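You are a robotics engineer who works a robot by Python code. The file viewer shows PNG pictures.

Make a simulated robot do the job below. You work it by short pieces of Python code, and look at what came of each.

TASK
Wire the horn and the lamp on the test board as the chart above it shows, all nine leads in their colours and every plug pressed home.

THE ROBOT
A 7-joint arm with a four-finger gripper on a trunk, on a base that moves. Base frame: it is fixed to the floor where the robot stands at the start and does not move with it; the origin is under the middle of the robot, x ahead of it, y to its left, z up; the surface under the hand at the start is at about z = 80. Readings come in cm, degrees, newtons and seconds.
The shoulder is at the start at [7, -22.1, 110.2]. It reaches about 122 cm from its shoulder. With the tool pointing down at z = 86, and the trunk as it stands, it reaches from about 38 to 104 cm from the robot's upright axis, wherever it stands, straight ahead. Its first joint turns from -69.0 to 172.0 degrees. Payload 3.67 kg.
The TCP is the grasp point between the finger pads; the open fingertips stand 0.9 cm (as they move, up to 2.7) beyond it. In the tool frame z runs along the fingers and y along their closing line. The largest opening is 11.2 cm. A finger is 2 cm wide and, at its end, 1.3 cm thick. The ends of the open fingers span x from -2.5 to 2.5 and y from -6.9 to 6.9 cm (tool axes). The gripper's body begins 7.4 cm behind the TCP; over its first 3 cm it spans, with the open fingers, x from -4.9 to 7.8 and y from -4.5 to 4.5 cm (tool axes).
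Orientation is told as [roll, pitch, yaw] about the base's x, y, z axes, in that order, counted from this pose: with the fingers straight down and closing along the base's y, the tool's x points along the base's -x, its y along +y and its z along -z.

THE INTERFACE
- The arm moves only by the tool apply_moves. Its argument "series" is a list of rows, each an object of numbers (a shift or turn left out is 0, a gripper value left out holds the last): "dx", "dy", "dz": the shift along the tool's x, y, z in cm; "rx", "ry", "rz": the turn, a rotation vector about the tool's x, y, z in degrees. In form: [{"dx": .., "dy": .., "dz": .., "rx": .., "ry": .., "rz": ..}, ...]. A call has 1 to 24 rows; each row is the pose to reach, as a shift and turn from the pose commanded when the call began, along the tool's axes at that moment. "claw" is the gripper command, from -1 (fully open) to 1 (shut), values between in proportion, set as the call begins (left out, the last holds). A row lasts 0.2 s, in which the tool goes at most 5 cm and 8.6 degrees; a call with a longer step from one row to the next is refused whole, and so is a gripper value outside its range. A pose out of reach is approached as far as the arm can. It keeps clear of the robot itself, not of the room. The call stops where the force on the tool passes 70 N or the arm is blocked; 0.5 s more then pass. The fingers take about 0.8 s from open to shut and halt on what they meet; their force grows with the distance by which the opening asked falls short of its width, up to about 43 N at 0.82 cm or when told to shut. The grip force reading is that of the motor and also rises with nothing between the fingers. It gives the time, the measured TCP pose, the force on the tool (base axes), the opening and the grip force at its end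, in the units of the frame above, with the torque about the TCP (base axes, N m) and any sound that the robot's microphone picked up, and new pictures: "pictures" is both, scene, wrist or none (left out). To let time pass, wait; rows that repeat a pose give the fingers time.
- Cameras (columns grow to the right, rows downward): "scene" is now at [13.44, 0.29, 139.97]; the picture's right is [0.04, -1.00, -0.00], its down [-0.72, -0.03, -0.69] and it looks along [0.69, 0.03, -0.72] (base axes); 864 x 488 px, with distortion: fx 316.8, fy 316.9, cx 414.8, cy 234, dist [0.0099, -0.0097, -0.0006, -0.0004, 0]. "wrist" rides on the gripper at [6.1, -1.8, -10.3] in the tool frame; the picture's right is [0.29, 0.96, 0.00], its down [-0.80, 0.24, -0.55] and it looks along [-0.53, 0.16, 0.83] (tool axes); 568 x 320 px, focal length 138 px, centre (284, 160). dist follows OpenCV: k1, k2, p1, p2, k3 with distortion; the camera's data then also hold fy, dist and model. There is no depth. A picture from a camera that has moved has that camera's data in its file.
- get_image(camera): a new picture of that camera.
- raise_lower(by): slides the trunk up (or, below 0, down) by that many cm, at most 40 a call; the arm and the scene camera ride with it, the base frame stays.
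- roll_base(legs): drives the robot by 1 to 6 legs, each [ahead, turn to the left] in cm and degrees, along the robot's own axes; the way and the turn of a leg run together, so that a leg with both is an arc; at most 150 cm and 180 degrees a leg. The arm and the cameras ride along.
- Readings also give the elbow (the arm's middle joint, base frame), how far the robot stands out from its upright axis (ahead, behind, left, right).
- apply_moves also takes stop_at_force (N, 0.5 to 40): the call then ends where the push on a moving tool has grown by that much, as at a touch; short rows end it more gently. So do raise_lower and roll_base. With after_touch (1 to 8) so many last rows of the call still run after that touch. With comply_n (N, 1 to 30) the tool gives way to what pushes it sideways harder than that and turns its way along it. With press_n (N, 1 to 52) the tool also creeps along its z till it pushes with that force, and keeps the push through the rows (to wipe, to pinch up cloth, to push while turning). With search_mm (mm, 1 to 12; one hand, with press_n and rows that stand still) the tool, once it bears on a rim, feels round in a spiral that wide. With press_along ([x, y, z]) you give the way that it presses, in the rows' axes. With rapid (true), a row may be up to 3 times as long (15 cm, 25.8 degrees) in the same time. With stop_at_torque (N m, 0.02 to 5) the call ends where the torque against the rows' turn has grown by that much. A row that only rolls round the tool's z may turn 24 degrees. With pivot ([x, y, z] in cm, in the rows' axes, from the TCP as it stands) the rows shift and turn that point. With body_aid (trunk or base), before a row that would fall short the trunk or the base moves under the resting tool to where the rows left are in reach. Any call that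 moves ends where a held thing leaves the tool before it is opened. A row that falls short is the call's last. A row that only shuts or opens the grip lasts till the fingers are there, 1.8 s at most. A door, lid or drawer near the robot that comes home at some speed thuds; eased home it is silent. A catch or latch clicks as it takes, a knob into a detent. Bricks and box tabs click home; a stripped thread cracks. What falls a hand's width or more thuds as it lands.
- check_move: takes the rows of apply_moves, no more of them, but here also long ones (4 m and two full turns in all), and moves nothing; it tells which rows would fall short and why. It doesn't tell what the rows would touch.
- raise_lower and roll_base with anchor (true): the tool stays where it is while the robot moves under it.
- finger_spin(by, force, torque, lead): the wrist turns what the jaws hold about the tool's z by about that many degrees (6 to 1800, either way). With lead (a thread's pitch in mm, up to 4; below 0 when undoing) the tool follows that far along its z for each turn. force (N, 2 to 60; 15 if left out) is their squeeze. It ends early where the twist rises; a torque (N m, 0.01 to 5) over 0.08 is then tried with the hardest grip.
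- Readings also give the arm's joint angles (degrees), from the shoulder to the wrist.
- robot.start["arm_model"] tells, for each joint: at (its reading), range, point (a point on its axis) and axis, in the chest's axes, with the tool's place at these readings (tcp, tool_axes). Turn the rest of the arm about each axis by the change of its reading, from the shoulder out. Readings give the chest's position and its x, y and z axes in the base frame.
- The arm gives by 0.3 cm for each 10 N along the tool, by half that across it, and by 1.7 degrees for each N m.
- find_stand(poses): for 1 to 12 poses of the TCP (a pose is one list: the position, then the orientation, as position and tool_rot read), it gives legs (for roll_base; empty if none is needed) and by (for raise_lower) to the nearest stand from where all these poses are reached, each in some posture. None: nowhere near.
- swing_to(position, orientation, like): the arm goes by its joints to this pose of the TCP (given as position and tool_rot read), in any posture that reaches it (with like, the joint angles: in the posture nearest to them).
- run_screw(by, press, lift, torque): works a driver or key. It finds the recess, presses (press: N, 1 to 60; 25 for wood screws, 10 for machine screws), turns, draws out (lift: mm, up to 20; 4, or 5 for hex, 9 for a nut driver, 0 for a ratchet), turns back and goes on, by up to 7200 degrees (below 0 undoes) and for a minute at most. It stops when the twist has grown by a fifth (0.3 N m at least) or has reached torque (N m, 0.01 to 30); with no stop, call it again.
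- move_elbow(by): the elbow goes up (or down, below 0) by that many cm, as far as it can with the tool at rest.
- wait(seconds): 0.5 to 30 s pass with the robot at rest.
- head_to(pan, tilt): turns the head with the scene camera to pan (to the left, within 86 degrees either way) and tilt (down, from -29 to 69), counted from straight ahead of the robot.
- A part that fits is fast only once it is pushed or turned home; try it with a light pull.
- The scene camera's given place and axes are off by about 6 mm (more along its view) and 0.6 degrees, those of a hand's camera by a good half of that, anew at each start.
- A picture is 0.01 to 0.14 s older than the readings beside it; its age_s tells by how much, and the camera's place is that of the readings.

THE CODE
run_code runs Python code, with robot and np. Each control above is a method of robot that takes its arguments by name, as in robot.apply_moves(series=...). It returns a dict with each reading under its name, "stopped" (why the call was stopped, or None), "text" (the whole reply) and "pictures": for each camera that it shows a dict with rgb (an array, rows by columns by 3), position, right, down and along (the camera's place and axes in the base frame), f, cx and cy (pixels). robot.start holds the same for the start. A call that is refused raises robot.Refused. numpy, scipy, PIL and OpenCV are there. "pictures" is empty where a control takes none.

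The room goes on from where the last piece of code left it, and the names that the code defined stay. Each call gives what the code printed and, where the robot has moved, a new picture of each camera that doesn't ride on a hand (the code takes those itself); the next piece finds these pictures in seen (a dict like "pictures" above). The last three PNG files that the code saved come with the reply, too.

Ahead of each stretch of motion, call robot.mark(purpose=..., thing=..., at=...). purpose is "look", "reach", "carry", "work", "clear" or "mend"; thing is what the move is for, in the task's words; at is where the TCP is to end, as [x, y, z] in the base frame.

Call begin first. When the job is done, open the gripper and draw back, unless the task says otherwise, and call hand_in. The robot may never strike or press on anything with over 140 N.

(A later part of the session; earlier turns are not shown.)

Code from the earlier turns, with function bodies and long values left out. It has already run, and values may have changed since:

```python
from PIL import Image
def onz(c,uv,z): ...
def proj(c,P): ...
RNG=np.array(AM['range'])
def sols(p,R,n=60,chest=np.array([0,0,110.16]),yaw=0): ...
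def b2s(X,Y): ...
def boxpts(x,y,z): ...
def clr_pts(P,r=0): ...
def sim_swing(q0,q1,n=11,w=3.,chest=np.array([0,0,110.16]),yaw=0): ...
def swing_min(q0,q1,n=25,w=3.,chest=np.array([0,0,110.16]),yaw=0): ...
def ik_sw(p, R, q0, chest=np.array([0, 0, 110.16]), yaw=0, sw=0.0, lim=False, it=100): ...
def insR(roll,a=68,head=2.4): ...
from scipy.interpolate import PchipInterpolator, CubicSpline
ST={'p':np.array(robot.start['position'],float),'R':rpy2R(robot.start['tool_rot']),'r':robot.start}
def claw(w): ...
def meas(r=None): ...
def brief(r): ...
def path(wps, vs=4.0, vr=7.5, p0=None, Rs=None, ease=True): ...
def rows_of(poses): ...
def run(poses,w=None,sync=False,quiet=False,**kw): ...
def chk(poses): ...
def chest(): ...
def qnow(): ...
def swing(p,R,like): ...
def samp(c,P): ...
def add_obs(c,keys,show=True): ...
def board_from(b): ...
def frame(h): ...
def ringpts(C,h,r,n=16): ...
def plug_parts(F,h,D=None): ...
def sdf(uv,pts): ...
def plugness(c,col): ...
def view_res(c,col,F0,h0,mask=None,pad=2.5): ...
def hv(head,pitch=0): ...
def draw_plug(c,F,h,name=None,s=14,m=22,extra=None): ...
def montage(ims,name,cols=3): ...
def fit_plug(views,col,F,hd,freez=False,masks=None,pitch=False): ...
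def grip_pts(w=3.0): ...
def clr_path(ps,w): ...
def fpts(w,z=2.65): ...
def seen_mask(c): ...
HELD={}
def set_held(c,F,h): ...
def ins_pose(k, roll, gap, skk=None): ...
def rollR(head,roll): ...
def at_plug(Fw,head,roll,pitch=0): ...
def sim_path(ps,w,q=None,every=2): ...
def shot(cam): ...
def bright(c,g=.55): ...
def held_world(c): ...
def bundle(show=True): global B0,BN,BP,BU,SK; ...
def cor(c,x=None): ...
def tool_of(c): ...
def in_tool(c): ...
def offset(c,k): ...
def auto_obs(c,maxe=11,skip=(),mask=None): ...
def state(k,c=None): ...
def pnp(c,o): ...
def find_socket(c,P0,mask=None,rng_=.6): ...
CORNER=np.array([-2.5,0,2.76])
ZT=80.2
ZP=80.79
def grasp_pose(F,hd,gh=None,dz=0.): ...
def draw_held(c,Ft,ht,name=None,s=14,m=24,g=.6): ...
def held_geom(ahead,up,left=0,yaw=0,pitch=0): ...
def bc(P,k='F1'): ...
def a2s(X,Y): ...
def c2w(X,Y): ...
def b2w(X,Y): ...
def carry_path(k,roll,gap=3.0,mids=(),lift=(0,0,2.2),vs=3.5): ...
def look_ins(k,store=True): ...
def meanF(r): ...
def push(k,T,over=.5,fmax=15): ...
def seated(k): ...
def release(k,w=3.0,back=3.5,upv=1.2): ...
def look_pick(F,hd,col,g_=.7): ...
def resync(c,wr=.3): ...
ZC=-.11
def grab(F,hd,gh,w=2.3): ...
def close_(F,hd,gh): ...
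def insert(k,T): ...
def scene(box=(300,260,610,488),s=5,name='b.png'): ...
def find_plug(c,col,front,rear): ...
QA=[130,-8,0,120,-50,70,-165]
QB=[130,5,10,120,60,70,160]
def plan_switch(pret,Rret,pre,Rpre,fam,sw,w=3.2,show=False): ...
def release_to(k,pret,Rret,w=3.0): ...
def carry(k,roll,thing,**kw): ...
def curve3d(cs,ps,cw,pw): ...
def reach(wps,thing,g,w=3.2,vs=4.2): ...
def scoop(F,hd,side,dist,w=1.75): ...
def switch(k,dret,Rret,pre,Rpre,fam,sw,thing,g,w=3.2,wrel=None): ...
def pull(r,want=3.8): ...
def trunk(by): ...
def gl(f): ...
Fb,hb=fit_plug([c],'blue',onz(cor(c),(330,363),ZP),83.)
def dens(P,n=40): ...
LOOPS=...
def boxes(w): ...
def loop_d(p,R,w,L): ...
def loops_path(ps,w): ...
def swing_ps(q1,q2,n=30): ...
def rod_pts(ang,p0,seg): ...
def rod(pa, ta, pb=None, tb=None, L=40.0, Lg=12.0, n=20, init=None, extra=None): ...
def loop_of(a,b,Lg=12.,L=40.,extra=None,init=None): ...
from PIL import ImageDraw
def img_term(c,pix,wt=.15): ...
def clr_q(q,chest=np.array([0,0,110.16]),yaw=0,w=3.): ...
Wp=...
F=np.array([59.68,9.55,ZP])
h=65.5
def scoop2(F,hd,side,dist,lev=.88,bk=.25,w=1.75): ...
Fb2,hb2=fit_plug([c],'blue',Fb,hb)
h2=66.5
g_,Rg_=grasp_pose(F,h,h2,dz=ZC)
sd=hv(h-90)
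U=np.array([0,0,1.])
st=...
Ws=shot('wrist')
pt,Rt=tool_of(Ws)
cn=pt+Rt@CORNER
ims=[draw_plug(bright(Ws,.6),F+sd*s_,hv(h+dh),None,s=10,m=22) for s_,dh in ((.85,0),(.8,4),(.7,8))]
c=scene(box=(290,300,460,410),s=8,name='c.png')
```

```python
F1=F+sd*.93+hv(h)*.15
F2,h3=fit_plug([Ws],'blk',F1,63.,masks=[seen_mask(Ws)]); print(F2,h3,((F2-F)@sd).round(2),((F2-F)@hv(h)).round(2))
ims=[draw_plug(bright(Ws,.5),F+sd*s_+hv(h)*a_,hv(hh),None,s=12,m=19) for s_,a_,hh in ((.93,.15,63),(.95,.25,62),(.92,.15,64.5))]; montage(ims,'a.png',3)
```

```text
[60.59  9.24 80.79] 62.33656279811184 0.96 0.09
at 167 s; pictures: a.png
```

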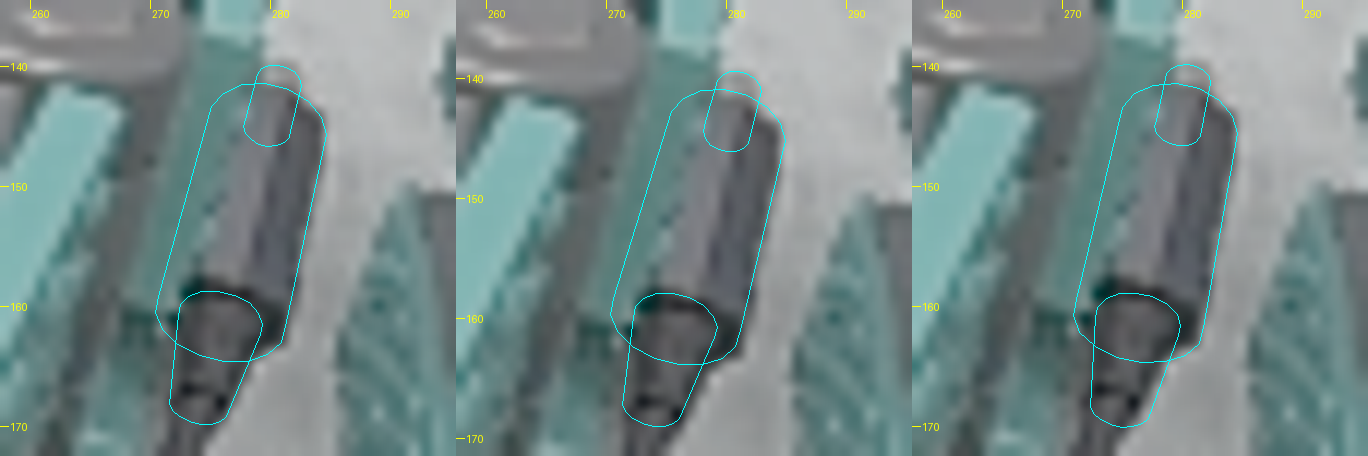

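```python
resync(Ws); F2=F+sd*.94+hv(h)*.13; h3=63.5
g_,Rg_=grasp_pose(F2,h3,64,dz=ZC); g_=g_+sd*.15
robot.mark(purpose='reach',thing='black lead, left plug',at=g_.tolist())
r=run([(g_,Rg_)],quiet=True)
Wg=close_(F2,h3,64)
```

```text
t 168.4 pos [59.24, 5.91, 83.26] rot [1.0, 72.9, -115.2] F [1.0, 1.0, 0.5] T [0.03, -0.01, -0.03] w 1.28 gf 43.1 
  q [154.8, -11.8, 7.6, 136.8, -56.7, 69.2, -161.8] elbow [32.09, -11.15, 134.44] chest [0.04, 0.06, 90.06] stopped: None
  > mean force: [-0.13, 0.07, 0.17]
  > joints allow a turn about the tool's z of: [360.0, -10.0]
  err [ 0.16  0.02 -0.03] [-0.22 -0.22 -0.16]
SOUT [-0.08 -0.08] 28.2 1.0 REJ | L+ [-0.12 -0.07] 6.5 1.0  | L- [-0.14 -0.06] 5.7 1.0  | 
pnp [ 0.01 -0.07  0.03] [ 0.14 -0.03 -0.08] rms px 0.05
corner [60.04  7.59 80.05] tool-cmd [ 0.13 -0.02 -0.05] ahead 1.76 up 0.74
at 168 s; pictures: scene, a.png
```

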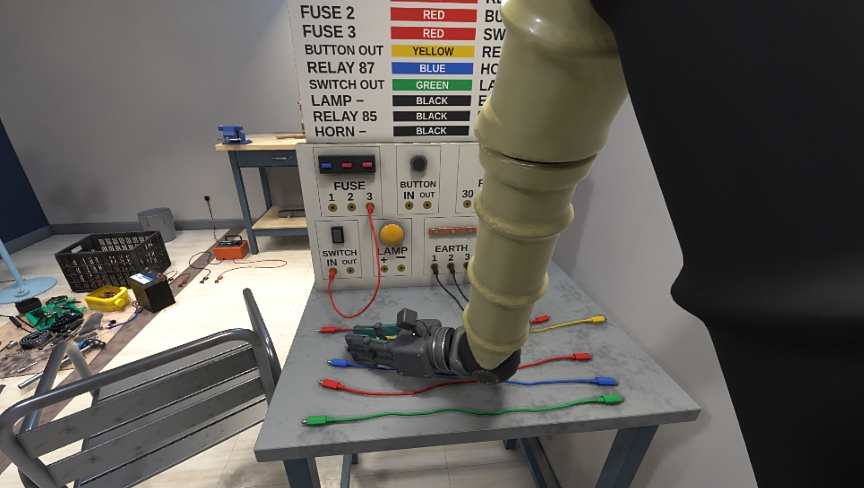

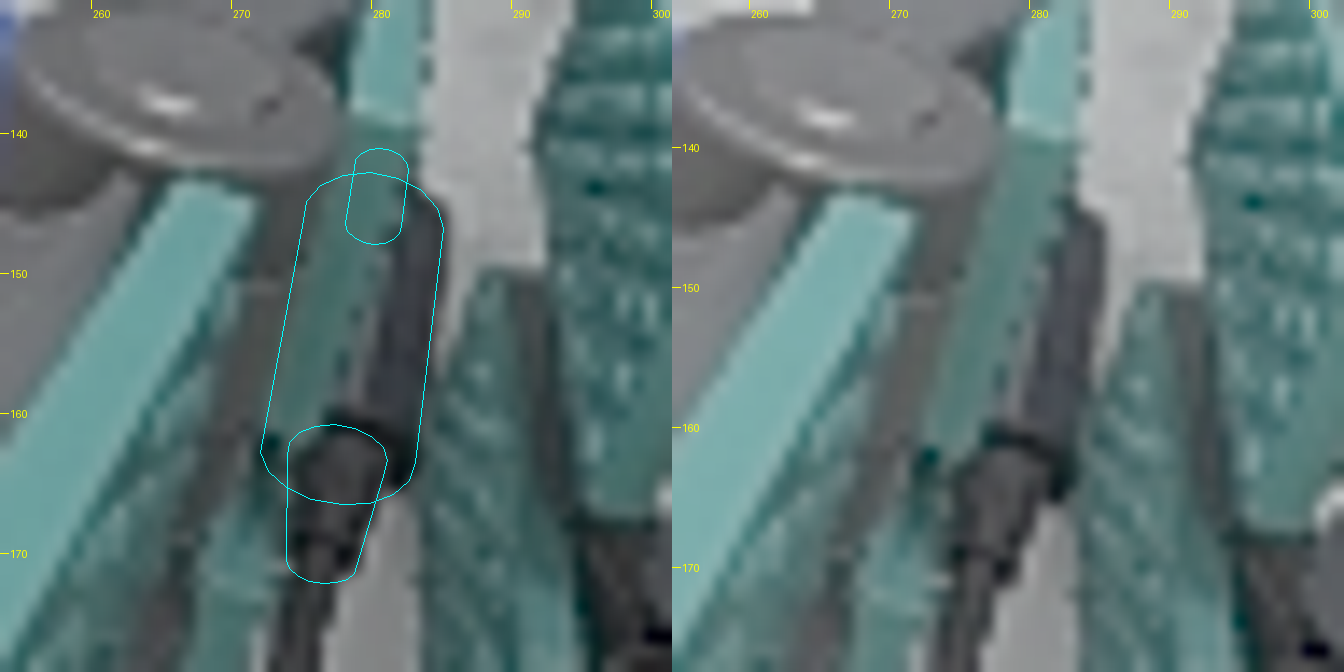

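```python
HELD['F'],HELD['h']=held_geom(1.85,.72,-.01)
mids=[((60.8,5,84.2),55,6),((63.3,-.5,85.6),36,16),((68,-1.8,85.7),16,26),((73,-1.1,85.6),5,31)]
ps,Rin=carry_path('L-',32,mids=mids,lift=(0,-.3,1.8)); q=sim_path(ps,1.3,every=2); print(loops_path(ps,1.3))
```

```text
0 [59.1  5.6 85.1] [ 157.  -11.    7.  137.  -59.   68. -160.] True grip [ 1.7 18.3 44.3] arm [ 6.3 27.1 23.4] elb [ 30. -12. 136.]
2 [58.9  0.8 87. ] [ 161.   -8.    5.  141.  -53.   66. -153.] True grip [ 3.4 17.  40.1] arm [ 8.1 29.2 23.4] elb [ 27. -15. 137.]
4 [60.2 -2.8 87.9] [ 163.   -6.    5.  144.  -43.   63. -148.] True grip [ 4.2 15.7 37.8] arm [ 8.9 30.5 23.4] elb [ 26. -16. 138.]
5 [61.  -3.4 88. ] [ 163.   -7.    6.  144.  -36.   62. -146.] False grip [ 4.3 15.  37.7] arm [ 8.9 31.1 23.4] elb [ 25. -15. 138.]
6 [62.1 -3.7 88. ] [ 163.   -8.    7.  144.  -28.   61. -145.] False grip [ 4.2 14.4 38. ] arm [ 8.7 31.7 23.4] elb [ 25. -14. 138.]
8 [65.2 -3.8 87.9] [ 163.  -12.   11.  142.  -12.   58. -140.] True grip [ 4.  11.6 39.4] arm [ 8.5 30.5 23.4] elb [ 25. -11. 137.]
10 [71.1 -2.5 87.7] [ 160.  -17.   13.  134.    3.   53. -138.] True grip [ 3.8  6.2 42.4] arm [ 8.  24.5 23.4] elb [ 27.  -6. 136.]
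12 [74.8 -2.2 87.6] [ 158.  -17.   12.  130.    4.   50. -138.] True grip [ 3.7  3.5 43. ] arm [ 7.9 20.8 23.4] elb [ 29.  -6. 135.]
{'SIN-F3': (np.float64(1.9), 1), 'E2-R85': (np.float64(6.9), 12), 'H--E3': (np.float64(9.1), 12)}
at 168 s; pictures: none, as the robot has not moved
```

```python
mids=[((60.9,5,84.2),58,6),((63.8,-.3,85.4),45,15),((68.8,-1.5,85.6),25,24),((73.5,-1.1,85.6),8,29)]
ps,Rin=carry_path('L-',30,mids=mids,lift=(0,-.3,1.8)); q=sim_path(ps,1.3,every=2); print(loops_path(ps,1.3))
Wc,T=carry('L-',30,'black lead, left plug to LAMP -',mids=mids,lift=(0,-.3,1.8))
c=scene(box=(290,190,640,440),s=4)
```

```text
0 [59.1  5.6 85.1] [ 157.  -11.    7.  137.  -58.   68. -159.] True grip [ 1.8 18.2 44.3] arm [ 6.4 27.1 23.4] elb [ 30. -12. 136.]
2 [59.6 -0.5 87.2] [ 160.   -6.    3.  140.  -57.   66. -151.] True grip [ 3.6 16.3 38.7] arm [ 8.3 27.5 23.4] elb [ 28. -17. 137.]
4 [62.4 -3.6 87.8] [ 161.   -5.    3.  140.  -48.   62. -145.] True grip [ 4.  13.9 36.7] arm [ 8.7 27.6 23.4] elb [ 28. -18. 138.]
6 [65.3 -4.  87.9] [ 161.   -7.    6.  140.  -31.   59. -141.] True grip [ 4.  11.9 37.5] arm [ 8.6 28.3 23.4] elb [ 27. -15. 137.]
8 [68.4 -3.3 87.8] [ 161.  -13.   10.  138.  -11.   56. -138.] True grip [ 3.9  8.5 40.1] arm [ 8.3 27.3 23.4] elb [ 27.  -9. 137.]
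10 [73.6 -2.2 87.7] [ 159.  -19.   12.  131.    4.   50. -137.] True grip [ 3.8  4.2 43.1] arm [ 8.1 21.9 23.4] elb [ 28.  -4. 134.]
11 [74.8 -2.1 87.7] [ 158.  -19.   11.  129.    4.   49. -137.] True grip [ 3.8  3.5 43.2] arm [ 8.1 20.7 23.4] elb [ 28.  -4. 134.]
{'SIN-F3': (np.float64(2.0), 1), 'E2-R85': (np.float64(7.1), 11), 'H--E3': (np.float64(8.5), 4)}
12 rows; clear [ 2.9  3.5 23.4] elbow y -18 -4 j7 -155 -137 end [ 158.  -19.   11.  129.    4.   49. -137.]
13 rows: every row is in reach
t 171.3 pos [74.86, -2.18, 87.61] rot [-63.1, 56.2, 123.9] F [0.3, 0.8, 0.2] T [-0.02, -0.04, 0.03] w 1.28 gf 43.0 
  q [156.1, -10.8, 15.6, 129.3, 8.4, 50.5, -149.4] elbow [30.74, -11.69, 135.4] chest [0.03, 0.09, 90.08] stopped: None
  > joints allow a turn about the tool's z of: [360.0, -10.0]
  err [ 0.05 -0.04 -0.08] [-0.25 -0.14  0.  ]
SOUT [ 0.21 -0.03] 9.3 1.0  | 
pnp [ 0.07 -0.03  0.03] [0.04 0.15 0.04] rms px 0.02
L- tip: gap 2.26  left 0.08  up -0.07  axis: left -0.0 up 0.1 deg
at 171 s; pictures: scene, a.png, b.png
```

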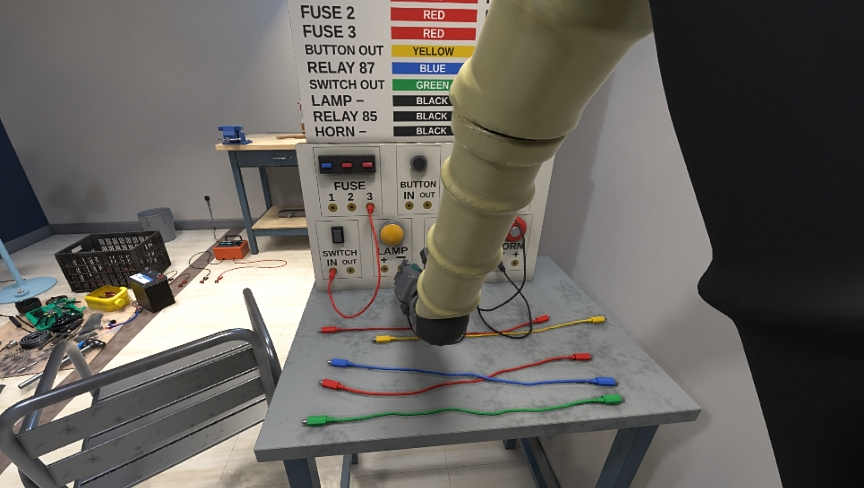

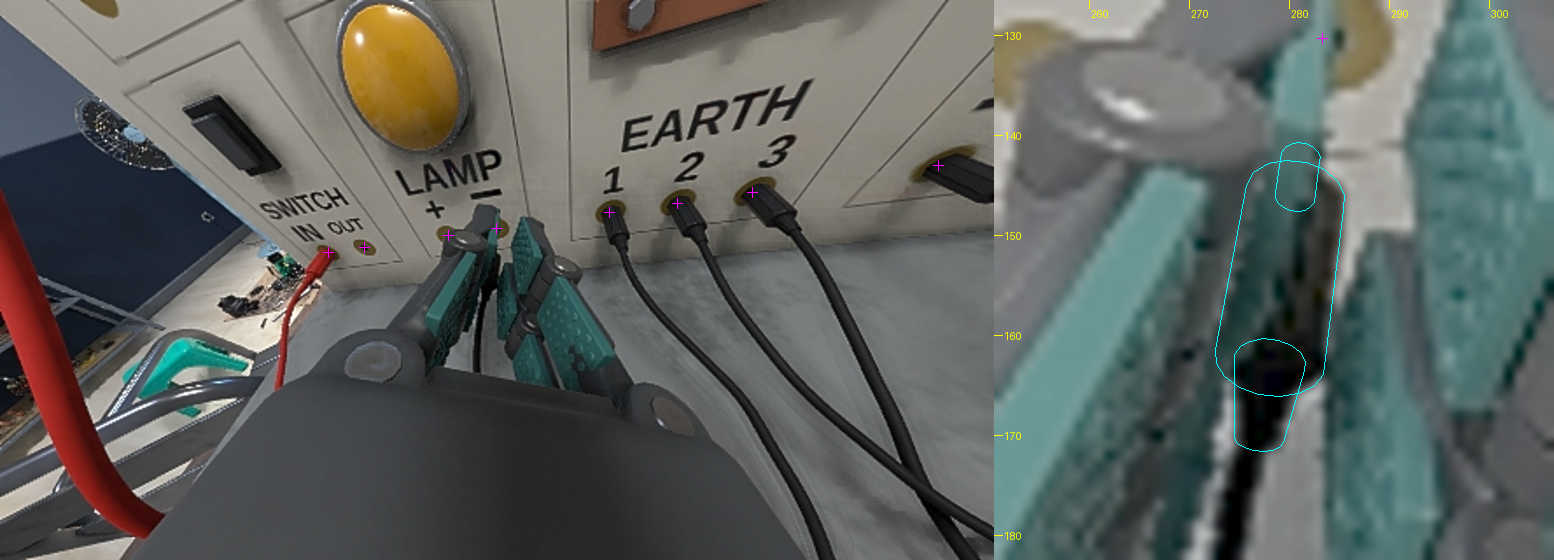

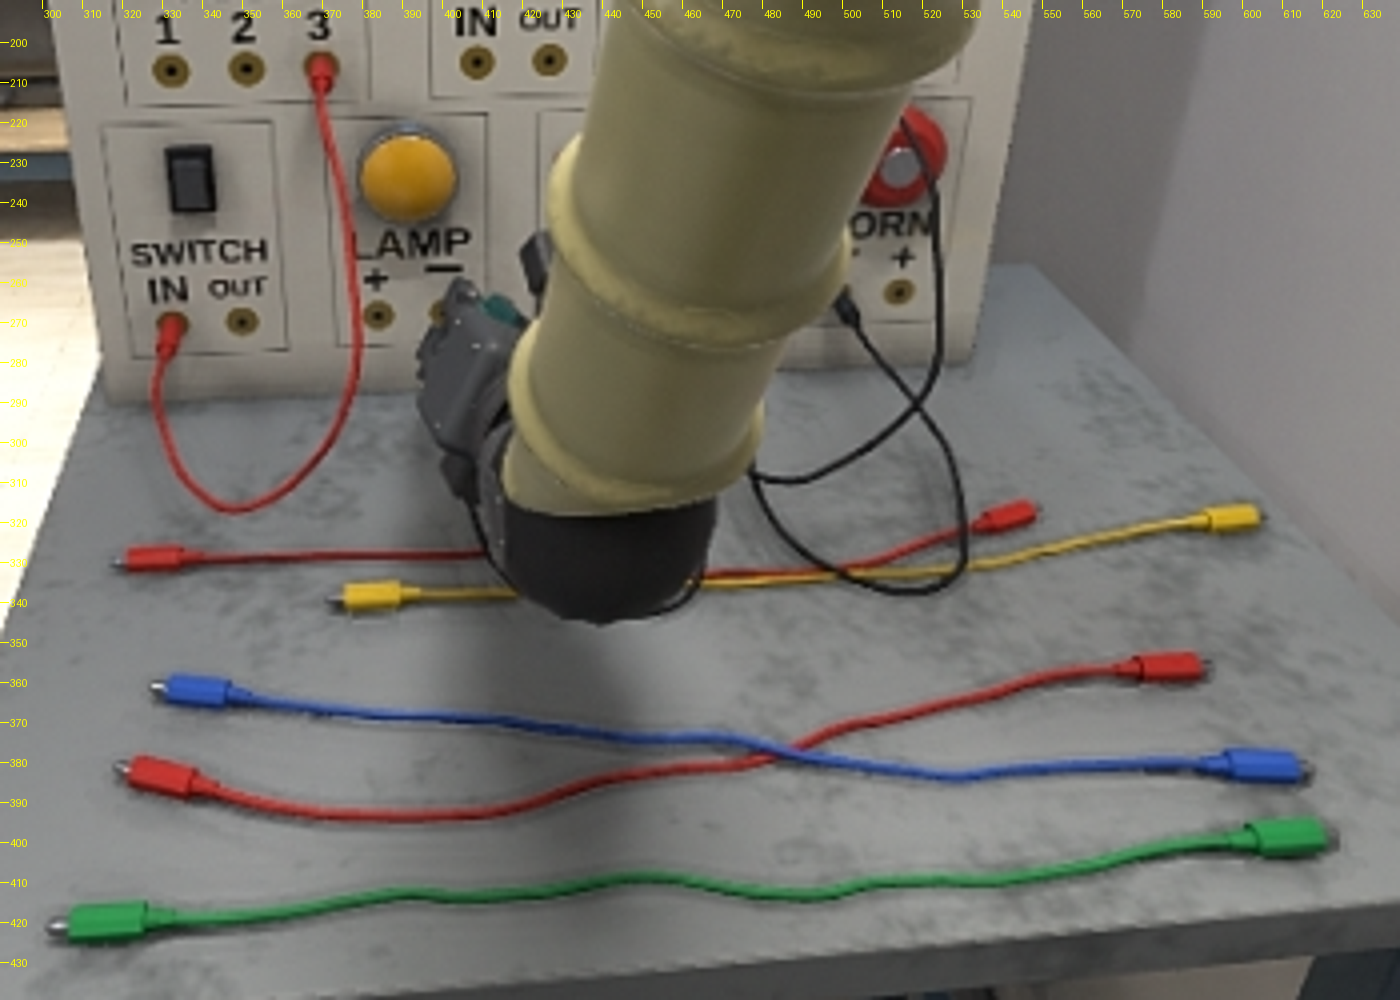

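```python
ok=insert('L-',T)
c=scene(box=(290,190,640,440),s=4)
```

```text
t 174.2 pos [77.77, -2.01, 87.76] rot [-62.5, 56.0, 124.9] F [-13.5, -2.5, 1.5] T [-0.07, 0.24, 0.14] w 1.28 gf 43.1 
  q [154.3, -10.3, 14.5, 125.4, 7.0, 47.6, -149.6] elbow [32.27, -11.69, 134.35] chest [-0.03, 0.07, 90.16] stopped: None
  > joints allow a turn about the tool's z of: [360.0, -10.0]
  > heard: snap
  err [-0.51  0.06  0.  ] [-0.28  0.25  0.5 ]
pull N 3.0 [] None
SOUT [ 0.02 -0.08] 8.8 1.0  | 
pnp [-0.02 -0.03 -0.01] [ 0.05 -0.04  0.03] rms px 0.01
L- tip: gap -0.65  left 0.01  up 0.09  axis: left 0.0 up 0.4 deg
socket from finger corner: ahead,left,up [ 1.9  -0.06  0.65]
SEATED
at 175 s; pictures: scene, a.png, b.png
```

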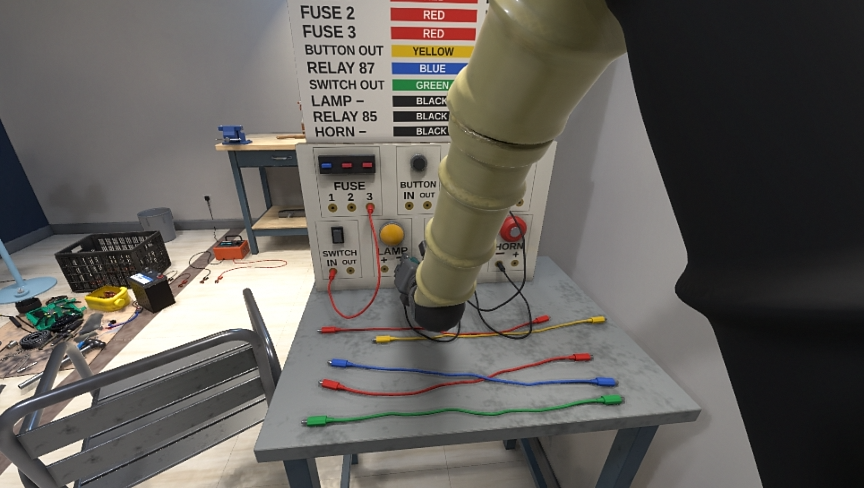

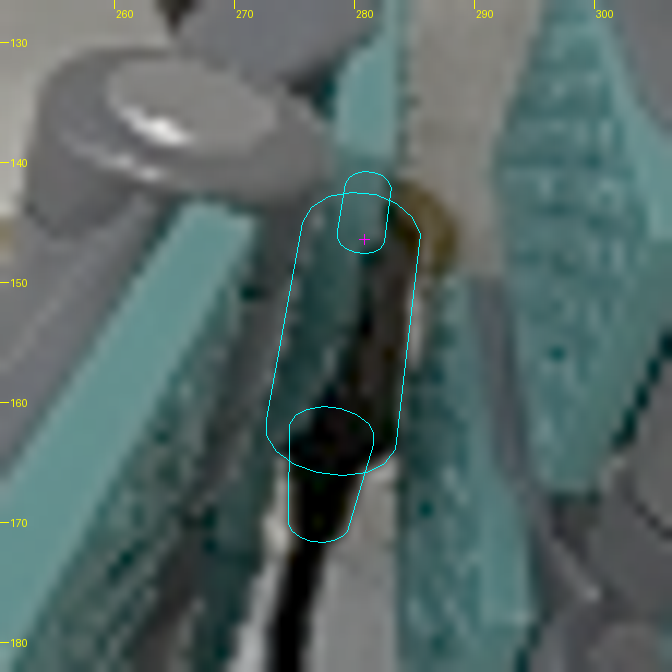

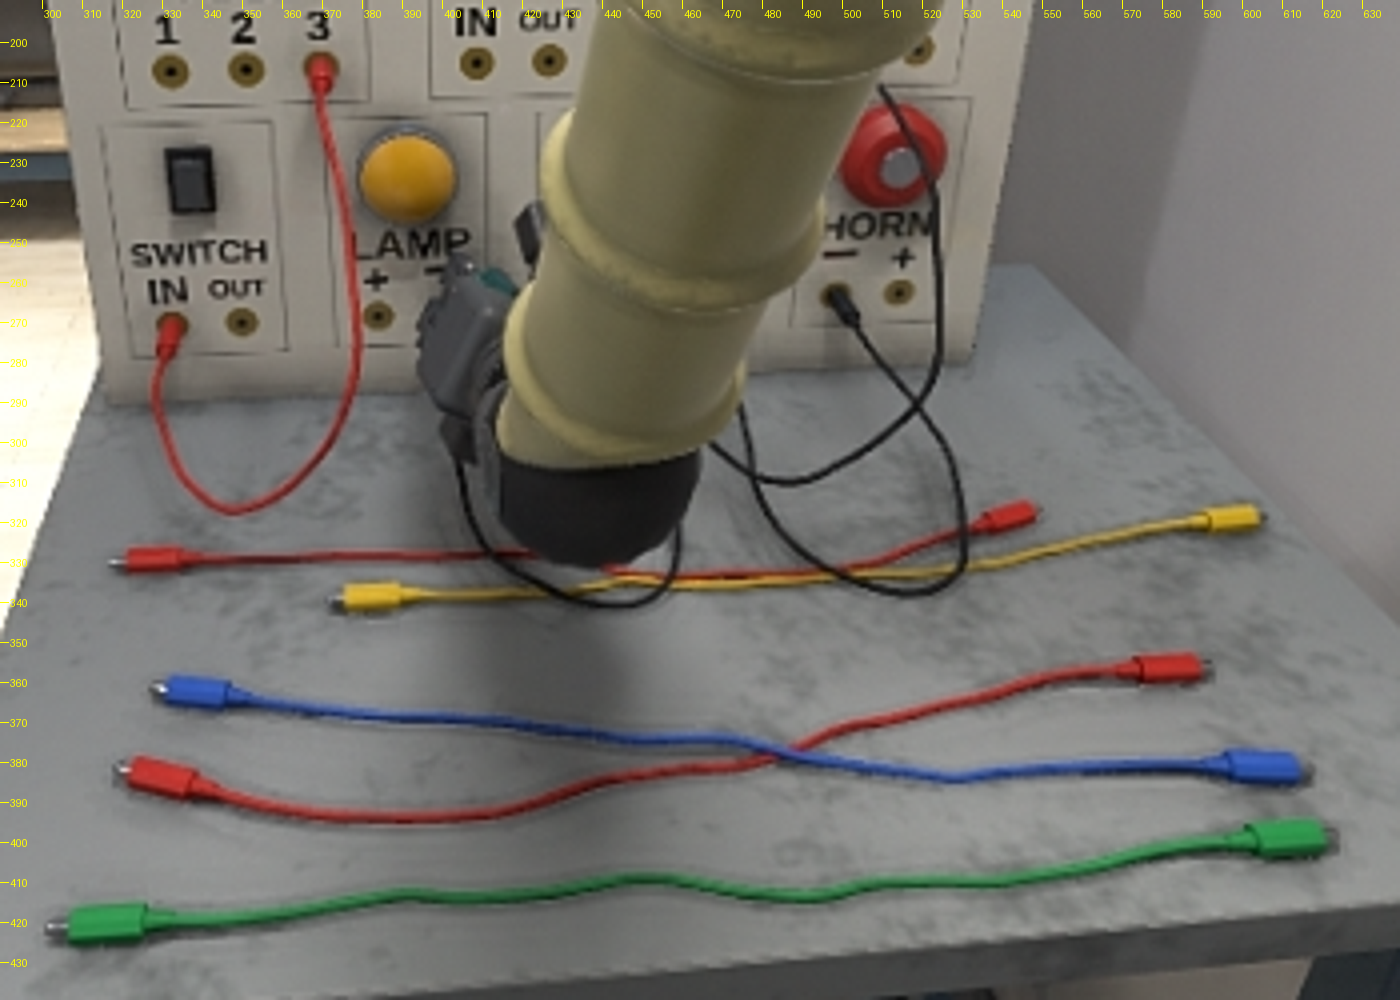

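```python
class Lead:
    def __init__(s,P,Lg=9.5,mp=25.,mu=.8,L=40.6,n=18):
        # P: polyline from the held plug's tail to the free plug's front face
        s.l=np.r_[np.full(n,L/n),1.0,2.55]; s.EI=Lg**3; s.mu=mu; s.n=n
        P=np.array(P,float); t=np.r_[0,np.cumsum(np.linalg.norm(np.diff(P,axis=0),axis=1))]
        X=PchipInterpolator(t,P)(np.r_[0,np.cumsum(s.l)]/s.l.sum()*t[-1]); d=np.diff(X,axis=0); s.t=d/np.linalg.norm(d,axis=1)[:,None]; s.pa=P[0]; s.ta=s.t[0]
        s.m=np.r_[np.full(n,L/n),mp*.55,mp*.45]; s.r=np.r_[np.full(n,.2),.6,.6]
        s.kb=np.r_[2*n/L,np.full(n-1,n/L),2*n/L,30.]*s.EI
        s.X=s.pts(s.pa,s.t); s.N=s.m.copy(); s.A=np.tril(np.ones((n+2,n+2)))*s.l
    def pts(s,pa,t): return pa+np.cumsum(t*s.l[:,None],0)
    def step(s,pa,ta,it=40):
        X0=s.X.copy(); k=400.; n=len(s.l); t=s.t
        D=np.eye(n)-np.eye(n,k=-1); K=D.T@(s.kb[:,None]*D)
        on=(X0[:,1]<19.3)&(X0[:,1]>-44.5)&(X0[:,0]>43)&(X0[:,2]>79.5)
        def E(t,N):
            X=s.pts(pa,t); dt=np.diff(np.vstack([ta,t]),axis=0); pen=np.minimum(X[:,2]-s.r-ZT,0)*on; sl=np.sqrt(((X-X0)[:,:2]**2).sum(1)+.02**2)
            return .5*(s.kb*(dt**2).sum(1)).sum()+s.m@X[:,2]+.5*k*pen@pen+s.mu*N@sl,X,dt,pen,sl
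        N=s.N
        for i in range(it):
            e,X,dt,pen,sl=E(t,N)
            gx=np.c_[(s.mu*N/sl)[:,None]*(X-X0)[:,:2],s.m+k*pen]; G=D.T@(s.kb[:,None]*dt)+s.A.T@gx
            a=np.cross(t,[.01,.02,1.]); a/=np.linalg.norm(a,axis=1)[:,None]; b=np.cross(t,a); Bm=np.stack([a,b],1)
            Wxy=s.A.T@((s.mu*N/sl)[:,None]*s.A); Wz=s.A.T@((k*((X[:,2]-s.r-ZT<.02)&on))[:,None]*s.A)
            H=np.einsum('ij,iac,jbc->iajb',K+Wxy,Bm[...,:2],Bm[...,:2])+np.einsum('ij,ia,jb->iajb',K+Wz,Bm[...,2],Bm[...,2])
            H=H.reshape(2*n,2*n)+np.diag(np.repeat(np.maximum(-(G*t).sum(1),0)+5,2)); dx=-np.linalg.solve(H,np.einsum('iac,ic->ia',Bm,G).ravel()).reshape(n,2)
            al=min(1.5,.3/np.abs(dx).max())
            for _ in range(8):
                tn=t+al*np.einsum('ia,iac->ic',dx,Bm); tn/=np.linalg.norm(tn,axis=1)[:,None]
                if E(tn,N)[0]<e: t=tn; break
                al*=.4
            if i>4 and i%4==0: N=.5*N+.5*np.minimum(-k*E(t,N)[3],3*s.m+5)
        s.t=t; s.N=N; s.pa=pa; s.ta=ta; s.X=s.pts(pa,t); return s
    def follow(s,FH,dmax=.8):
        out=[]
        for F_,h_ in FH:
            pa=F_-3.55*h_; m=int(np.ceil(max(np.linalg.norm(pa-s.pa)/dmax,np.linalg.norm(-h_-s.ta)/.06,1))); p_,t_=s.pa,s.ta
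            for u in np.arange(1,m+1)/m:
                ta=t_*(1-u)-h_*u; s.step(p_*(1-u)+pa*u,ta/np.linalg.norm(ta))
            out.append(np.vstack([F_,s.pa,s.X]))
        return out
    def free(s): t=s.t[-1]; return s.X[-1].round(1),round(np.degrees(np.arctan2(t[1],t[0]))),round(np.degrees(np.arcsin(t[2])))
def plug_way(F0,h0,k,mids,lift=(0,0,2.2)):
    keep=HELD['F'],HELD['h']; HELD['F'],HELD['h']=held_geom(1.85,.72,0); p_,R_=at_plug(F0,h0,0)
    wps=[(p_+np.array(lift,float),R_)]+[at_plug(*m) for m in mids]+[ins_pose(k,mids[-1][2],gp) for gp in (4.5,3,0)]
    ps=path(wps,vs=3.5,p0=p_,Rs=R_); FH=[(p+R@HELD['F'],R@HELD['h']) for p,R in ps]; HELD['F'],HELD['h']=keep
    return ps,FH
def top_view(curves,name='a.png',extra=()):
    im=Image.new('RGB',(1000,640),'white'); d=ImageDraw.Draw(im); f=lambda P:[(250-p[1]*13+20,20+(86-p[0])*13) for p in P]
    d.line(f([(43,19.3),(43,-44.5),(85,-44.5),(85,19.3),(43,19.3)]),fill='gray')
    for y in range(-40,20,10): d.text(f([(42.5,y)])[0],str(y),fill='black'); d.line(f([(43,y),(85,y)]),fill=(235,235,235))
    for x in range(50,90,10): d.text(f([(x,20.5)])[0],str(x),fill='black'); d.line(f([(x,19.3),(x,-44.5)]),fill=(235,235,235))
    for L_ in LOOPS.values(): d.line(f(L_),fill='black',width=2)
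    for P,col in extra: d.line(f(P),fill=col,width=2)
    for i,P in enumerate(curves):
        u=i/max(1,len(curves)-1); col=(int(220*(1-u)),int(200*(1-u)+90*u),255); d.line(f(P),fill=col,width=1+2*(i==len(curves)-1)); d.line(f(P[-2:]),fill=col,width=7); d.line(f(P[:2]),fill=(255,150,0),width=4)
    if name: im.save(name)
    return im
import time
mE1=[((61.5,-35,86.5),-66,-3),((63,-23,88.5),-46,-7),((66.5,-12.3,88.3),-24,-10),((72,-9,86.6),-4,-12)]
_,FH=plug_way(np.array([60.4,-42.7,ZP]),-87.7,'E1',mE1)
blk0=[(60.3,-39.1,80.8),(59.7,-30,80.4),(59.3,-22,80.4),(59.9,-16,80.4),(59.3,-8,80.4),(58.8,.65,80.8),(58.8,4.2,80.8)]
for mp,mu in ((10,.6),(25,.8),(25,.4),(50,.8)):
    t0=time.time(); Ld=Lead(blk0,mp=mp,mu=mu); cv=Ld.follow(FH); print(mp,mu,Ld.free(),round(time.time()-t0,1))
    if (mp,mu)==(25,.8): top_view(cv)
```

```text
10 0.6 (array([64.6, 18.1, 80.9]), 51, 3) 3.0
25 0.8 (array([60.3,  6.3, 80.8]), 54, 1) 3.5
25 0.4 (array([61.7, 16.1, 80.8]), 56, 1) 4.2
50 0.8 (array([59.6,  5.5, 80.8]), 75, 2) 3.3
at 175 s; pictures: a.png
```

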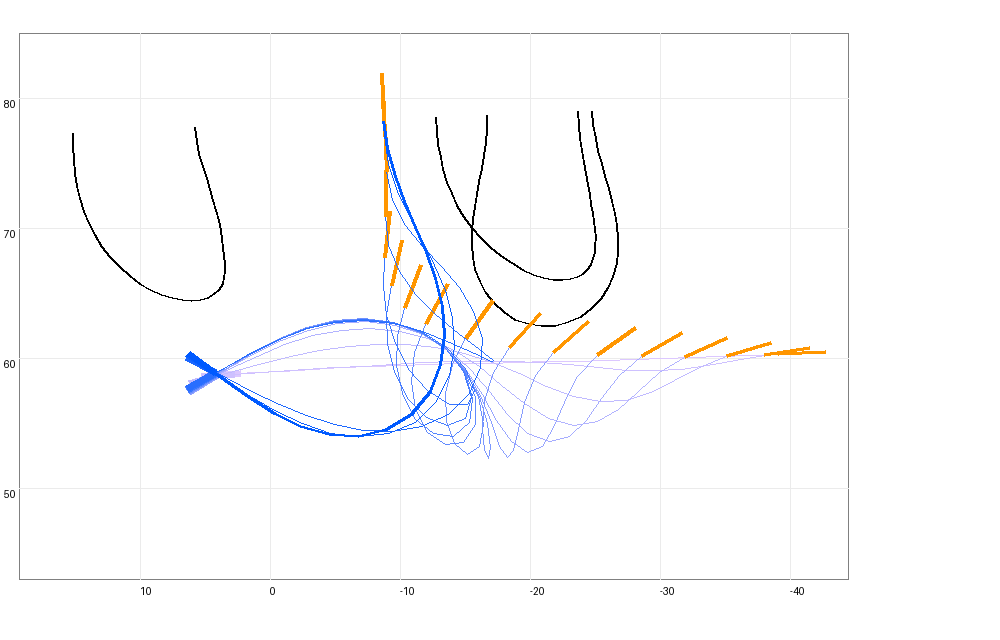

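```python
def zpix(P,org=(290,190),s=4): return (np.array(P,float))/s+org-.5
def trace(c,P,org=(290,190),s=4): return np.array([onz(cor(c),u,80.42) for u in zpix(P,org,s)])
CAB={'green':trace(c,[(250,916),(330,905),(390,893),(470,898),(560,892),(640,878),(720,888),(810,895),(900,882),(1010,880),(1100,862),(1190,843)]),
 'blue':trace(c,[(310,707),(400,716),(490,720),(570,730),(640,741),(720,738),(790,752),(870,768),(950,778),(1040,767),(1130,764)]),
 'redC':trace(c,[(270,807),(350,817),(450,817),(530,807),(610,782),(690,768),(760,762),(840,727),(930,707),(1000,685),(1060,673)]),
 'yel':trace(c,[(470,595),(560,591),(620,581),(700,586),(800,581),(900,573),(990,563),(1060,543),(1130,527)]),
 'redB':trace(c,[(260,556),(350,555),(450,553),(530,554),(620,572),(700,575),(800,572),(860,566),(920,545)])}
PL={}
for nm,col,fr,re in (('greenL','green',(70,925),(146,918)),('greenR','green',(1323,838),(1255,838)),('blueL','blue',(167,688),(228,693)),('blueR','blue',(1300,768),(1232,765)),('redCL','red',(130,772),(192,785)),('redCR','red',(1200,666),(1143,668)),
   ('yelL','yel',(345,597),(400,595)),('yelR','yel',(1258,517),(1210,519)),('redBL','red',(128,560),(180,558)),('redBR','red',(1032,511),(985,521))):
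    PL[nm]=find_plug(c,col,zpix(fr),zpix(re))
def lead_pts(nm,first):
    L_,R_=PL[nm+'L'],PL[nm+'R']; P=[L_[0],L_[0]-3.55*hv(L_[1])]+list(CAB[nm])+[R_[0]-3.55*hv(R_[1]),R_[0]]
    return np.array(P[1:] if first=='L' else P[::-1][1:])
for nm in CAB: print(nm,np.linalg.norm(np.diff(lead_pts(nm,'L'),axis=0),axis=1).sum()-3.55)
LOOPS['L--E1']=dens(loop_of('L-','E1',9.5,40.8))
COL={'green':'green','blue':'blue','redC':'red','redB':'red','yel':'orange'}
def others(skip=()): return [(np.vstack([PL[n+'L'][0],lead_pts(n,'L')]),COL[n]) for n in CAB if n not in skip]
top_view([],extra=others())
```

```text
green [46.9  13.15 80.79] 90.4
green [ 48.26 -33.72  80.79] -87.4
blue [57.79 11.71 80.79] 77.9
blue [ 51.37 -34.75  80.79] -93.8
red [53.5  12.31 80.79] 70.9
red [ 56.86 -33.73  80.79] -88.4
yel [63.06  4.4  80.79] 89.8
yel [ 66.75 -42.38  80.79] -83.7
red [66.26 15.33 80.79] 88.4
red [ 67.75 -30.95  80.79] -70.0
green 40.182431951021854
blue 40.158478598707816
redC 40.18423443464522
yel 40.22813382042038
redB 40.130890403797636
at 175 s; pictures: c.png, a.png
```

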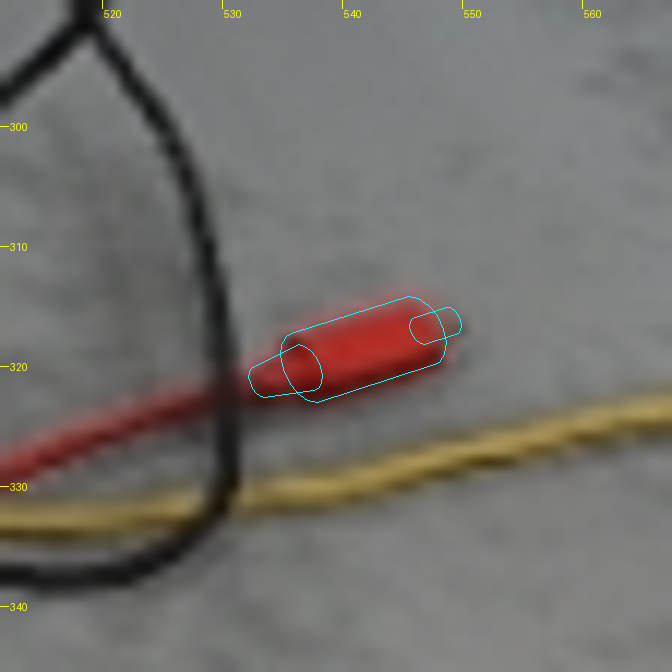

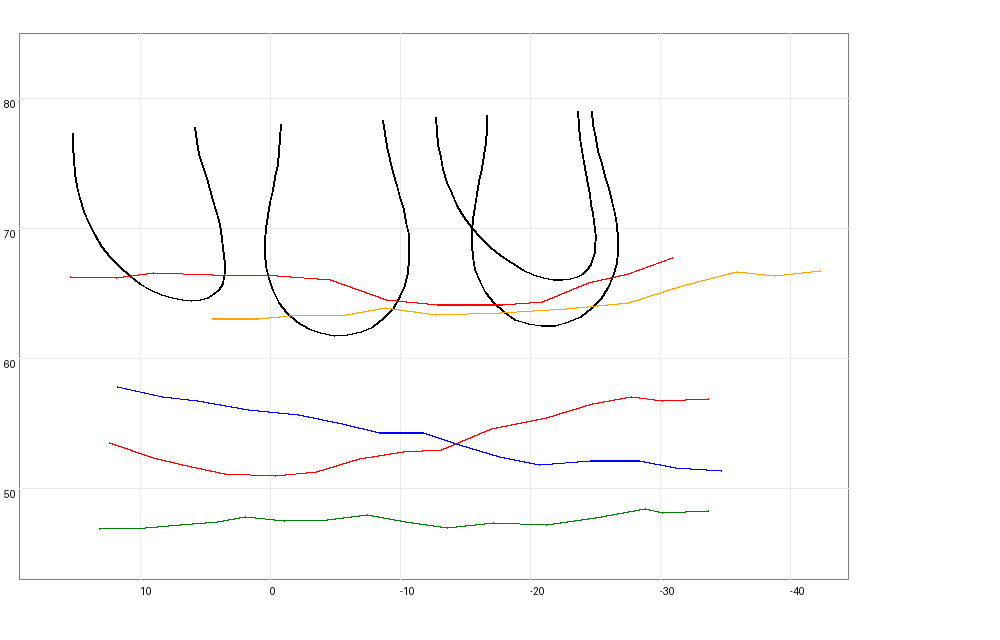

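```python
print(RNG)
HELD['F'],HELD['h']=held_geom(1.85,.72,0)
poses=[(n,'A' if n[-1]=='L' else 'B',grasp_pose(*PL[n],dz=ZC)) for n in PL]
poses+=[(k+' %d'%ro,f,ins_pose(k,ro,0)) for k,f,ro in (('SOUT','B',-5),('L+','A',40),('H+','A',15),('H+','B',-15),('R87','B',-27),('R87','A',20),('R86','A',20),('R86','B',-25),('BOUT','B',-15),('BOUT','A',25),('R30','B',-20),('R30','A',20),('BIN','B',-15),('F1','A',35),('F2','A',35),('F1','B',0))]
poses+=[('mid',f,at_plug(P,hd,ro)) for f,P,hd,ro in (('A',(60,-15,100),10,20),('B',(60,-15,100),-10,-15),('A',(50,0,92),60,10),('B',(50,-25,92),-60,-10))]
def best(p,R,fam,ch):
    out=None
    for sw in (-15,-5,5,15):
        q0=np.array(QA if fam=='A' else QB,float); q0[4]=-np.degrees(np.arctan2(R[1,2],R[0,2])); q,ok=ik_sw(p,R,q0,ch,sw=sw)
        if fam=='A' and q[6]>0: q[6]-=360
        if fam=='B' and q[6]<0: q[6]+=360
        if not ok: continue
        m=np.minimum(q-np.array(RNG)[:,0],np.array(RNG)[:,1]-q)
        if out is None or m.min()>out[0]: out=(m.min(),m.argmin()+1)
    return out
opts=[(0,90),(0,100),(0,110),(-8,95),(-8,102),(-14,100)]
print(' '*12,opts)
for n,f,(p,R) in poses:
    print('%-10s %s'%(n,f),'  '.join('%4.0f j%d '%b if b else '   --   ' for dx,cz in opts for b in [best(p,R,f,np.array([dx,0,cz*1.]))]))
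for a,b in (('F1','R30'),('F2','BIN'),('BOUT','R86'),('H+','R87'),('SOUT','L+')):
    print(a,b,loop_of(a,b,9.5,40.2)[::2].round(0).tolist())
```

```text
[[ -66.  170.]
 [ -23.  147.]
 [-147.  147.]
 [   2.  144.]
 [-164.  164.]
 [-115.  115.]
 [-172.  172.]]
             [(0, 90), (0, 100), (0, 110), (-8, 95), (-8, 102), (-14, 100)]
greenL     A    4 j4     -2 j7    -11 j7      8 j7      2 j2      9 j7 
greenR     B    5 j4     -2 j2    -10 j7      9 j7      2 j7      9 j2 
blueL      A   11 j4      2 j2     -3 j7     13 j2      7 j7     12 j2 
blueR      B   12 j2      2 j7     -2 j7     11 j2      8 j7     12 j7 
redCL      A    2 j4     -0 j2     -7 j7      7 j7      1 j2      7 j7 
redCR      B   12 j7      5 j7     -2 j2     14 j7      9 j2     16 j7 
yelL       A   22 j7     11 j7      3 j7     24 j7     18 j7     26 j7 
yelR       B   20 j7     11 j7      4 j7     22 j7     17 j7     24 j7 
redBL      A   22 j7     13 j7      6 j7     26 j7     20 j7     25 j2 
redBR      B   18 j7      8 j7      1 j7     20 j7     14 j7     22 j7 
SOUT -5    B   16 j2     12 j2      8 j2     14 j2     12 j2     13 j2 
L+ 40      A   17 j2     16 j7     18 j7     16 j2     16 j7     15 j7 
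H+ 15      A   17 j1     18 j4     19 j2     24 j7     20 j7     23 j7 
H+ -15     B   15 j1     17 j4     20 j4     24 j7     23 j7     24 j7 
R87 -27    B    2 j1     11 j1     16 j4     13 j1     19 j1     22 j1 
R87 20     A    5 j1     14 j1     18 j4     15 j2     19 j1     22 j1 
R86 20     A    2 j1     11 j2     16 j4     12 j1     18 j1     20 j2 
R86 -25    B    3 j1     12 j1     16 j4     14 j1     20 j1     23 j1 
BOUT -15   B    7 j1     15 j1     19 j4     16 j1     22 j1     24 j1 
BOUT 25    A    2 j1      9 j1     13 j2     12 j1     14 j2     14 j2 
R30 -20    B    4 j1     13 j1     16 j4     14 j1     20 j1     23 j1 
R30 20     A    1 j1     10 j1     16 j4     12 j1     18 j1     18 j2 
BIN -15    B    8 j1     16 j1     20 j4     17 j1     23 j1     24 j2 
F1 35      A    4 j1      6 j2      9 j2      7 j2      7 j7      5 j2 
F2 35      A    3 j1      9 j7     12 j2      9 j2     11 j7      9 j7 
F1 0       B   13 j1     18 j2     13 j2     18 j2     16 j2     16 j2 
mid        A  -19 j1    -10 j4    -11 j4     -5 j1     -1 j4      6 j1 
mid        B  -10 j1     -6 j4     -7 j4      1 j1      2 j4     10 j4 
mid        A   -6 j1     -8 j4     -6 j4      3 j4      2 j4     10 j4 
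mid        B    1 j4     -1 j4      1 j4      8 j4      8 j4     15 j4 
F1 R30 [[77.0, 14.0, 101.0], [74.0, 12.0, 100.0], [71.0, 10.0, 98.0], [70.0, 6.0, 97.0], [69.0, 3.0, 96.0], [69.0, -1.0, 95.0], [70.0, -5.0, 96.0], [71.0, -9.0, 97.0], [72.0, -12.0, 98.0], [75.0, -15.0, 100.0], [79.0, -16.0, 101.0]]
F2 BIN [[78.0, 10.0, 101.0], [74.0, 10.0, 100.0], [71.0, 10.0, 97.0], [68.0, 9.0, 94.0], [66.0, 7.0, 92.0], [66.0, 3.0, 90.0], [67.0, -1.0, 92.0], [69.0, -3.0, 94.0], [71.0, -3.0, 97.0], [74.0, -3.0, 100.0], [78.0, -3.0, 101.0]]
BOUT R86 [[78.0, -7.0, 101.0], [74.0, -7.0, 100.0], [71.0, -7.0, 97.0], [69.0, -8.0, 94.0], [67.0, -10.0, 92.0], [67.0, -14.0, 91.0], [67.0, -17.0, 92.0], [69.0, -20.0, 94.0], [72.0, -20.0, 97.0], [75.0, -20.0, 100.0], [79.0, -20.0, 101.0]]
H+ R87 [[79.0, -29.0, 86.0], [75.0, -29.0, 85.0], [71.0, -29.0, 83.0], [67.0, -29.0, 84.0], [64.0, -28.0, 86.0], [64.0, -28.0, 90.0], [65.0, -28.0, 94.0], [68.0, -28.0, 97.0], [71.0, -28.0, 99.0], [75.0, -28.0, 101.0], [79.0, -28.0, 101.0]]
SOUT L+ [[77.0, 11.0, 86.0], [74.0, 12.0, 85.0], [70.0, 12.0, 84.0], [66.0, 12.0, 82.0], [63.0, 10.0, 81.0], [61.0, 7.0, 80.0], [63.0, 3.0, 81.0], [67.0, 1.0, 82.0], [70.0, 2.0, 84.0], [74.0, 3.0, 85.0], [78.0, 3.0, 86.0]]
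at 175 s; pictures: none, as the robot has not moved
```

```python
print([l for l in ST['r']['text'].split('\n') if 'stands out' in l or 'robot x' in l or 'head' in l or 'trunk' in l])
robot.mark(purpose='look',thing='floor behind the robot',at=ST['p'].tolist())
r=robot.head_to(pan=86,tilt=55); c2=r['pictures']['scene']; print(c2['position'],c2['along'],r['contact_force'])
im=Image.fromarray(c2['rgb']).resize((1728,976)); d=ImageDraw.Draw(im)
for x in range(-100,41,20):
    for y in range(-40,81,20):
        P=np.array([[x,y,0.]])
        if (P[0]-c2['position'])@np.array(c2['along'])>20:
            u=proj(c2,P)[0]*2; d.ellipse([u[0]-2,u[1]-2,u[0]+2,u[1]+2],fill='red'); d.text(tuple(u+3),'%d,%d'%(x,y),fill='red')
im.save('a.png')
```

```text
['trunk travel left (down, up): [-34.9, 49.1]', 'robot x, y, heading: [-0.06, -0.1, 0.3]', 'stands out: [81.1, 28.0, 30.0, 30.0]', 'head pan, tilt: [-3.0, 24.1]']
[  5.59   7.51 118.67] [ 0.04  0.57 -0.82] [3.5, 0.4, 0.3]
at 177 s; pictures: scene, a.png
```

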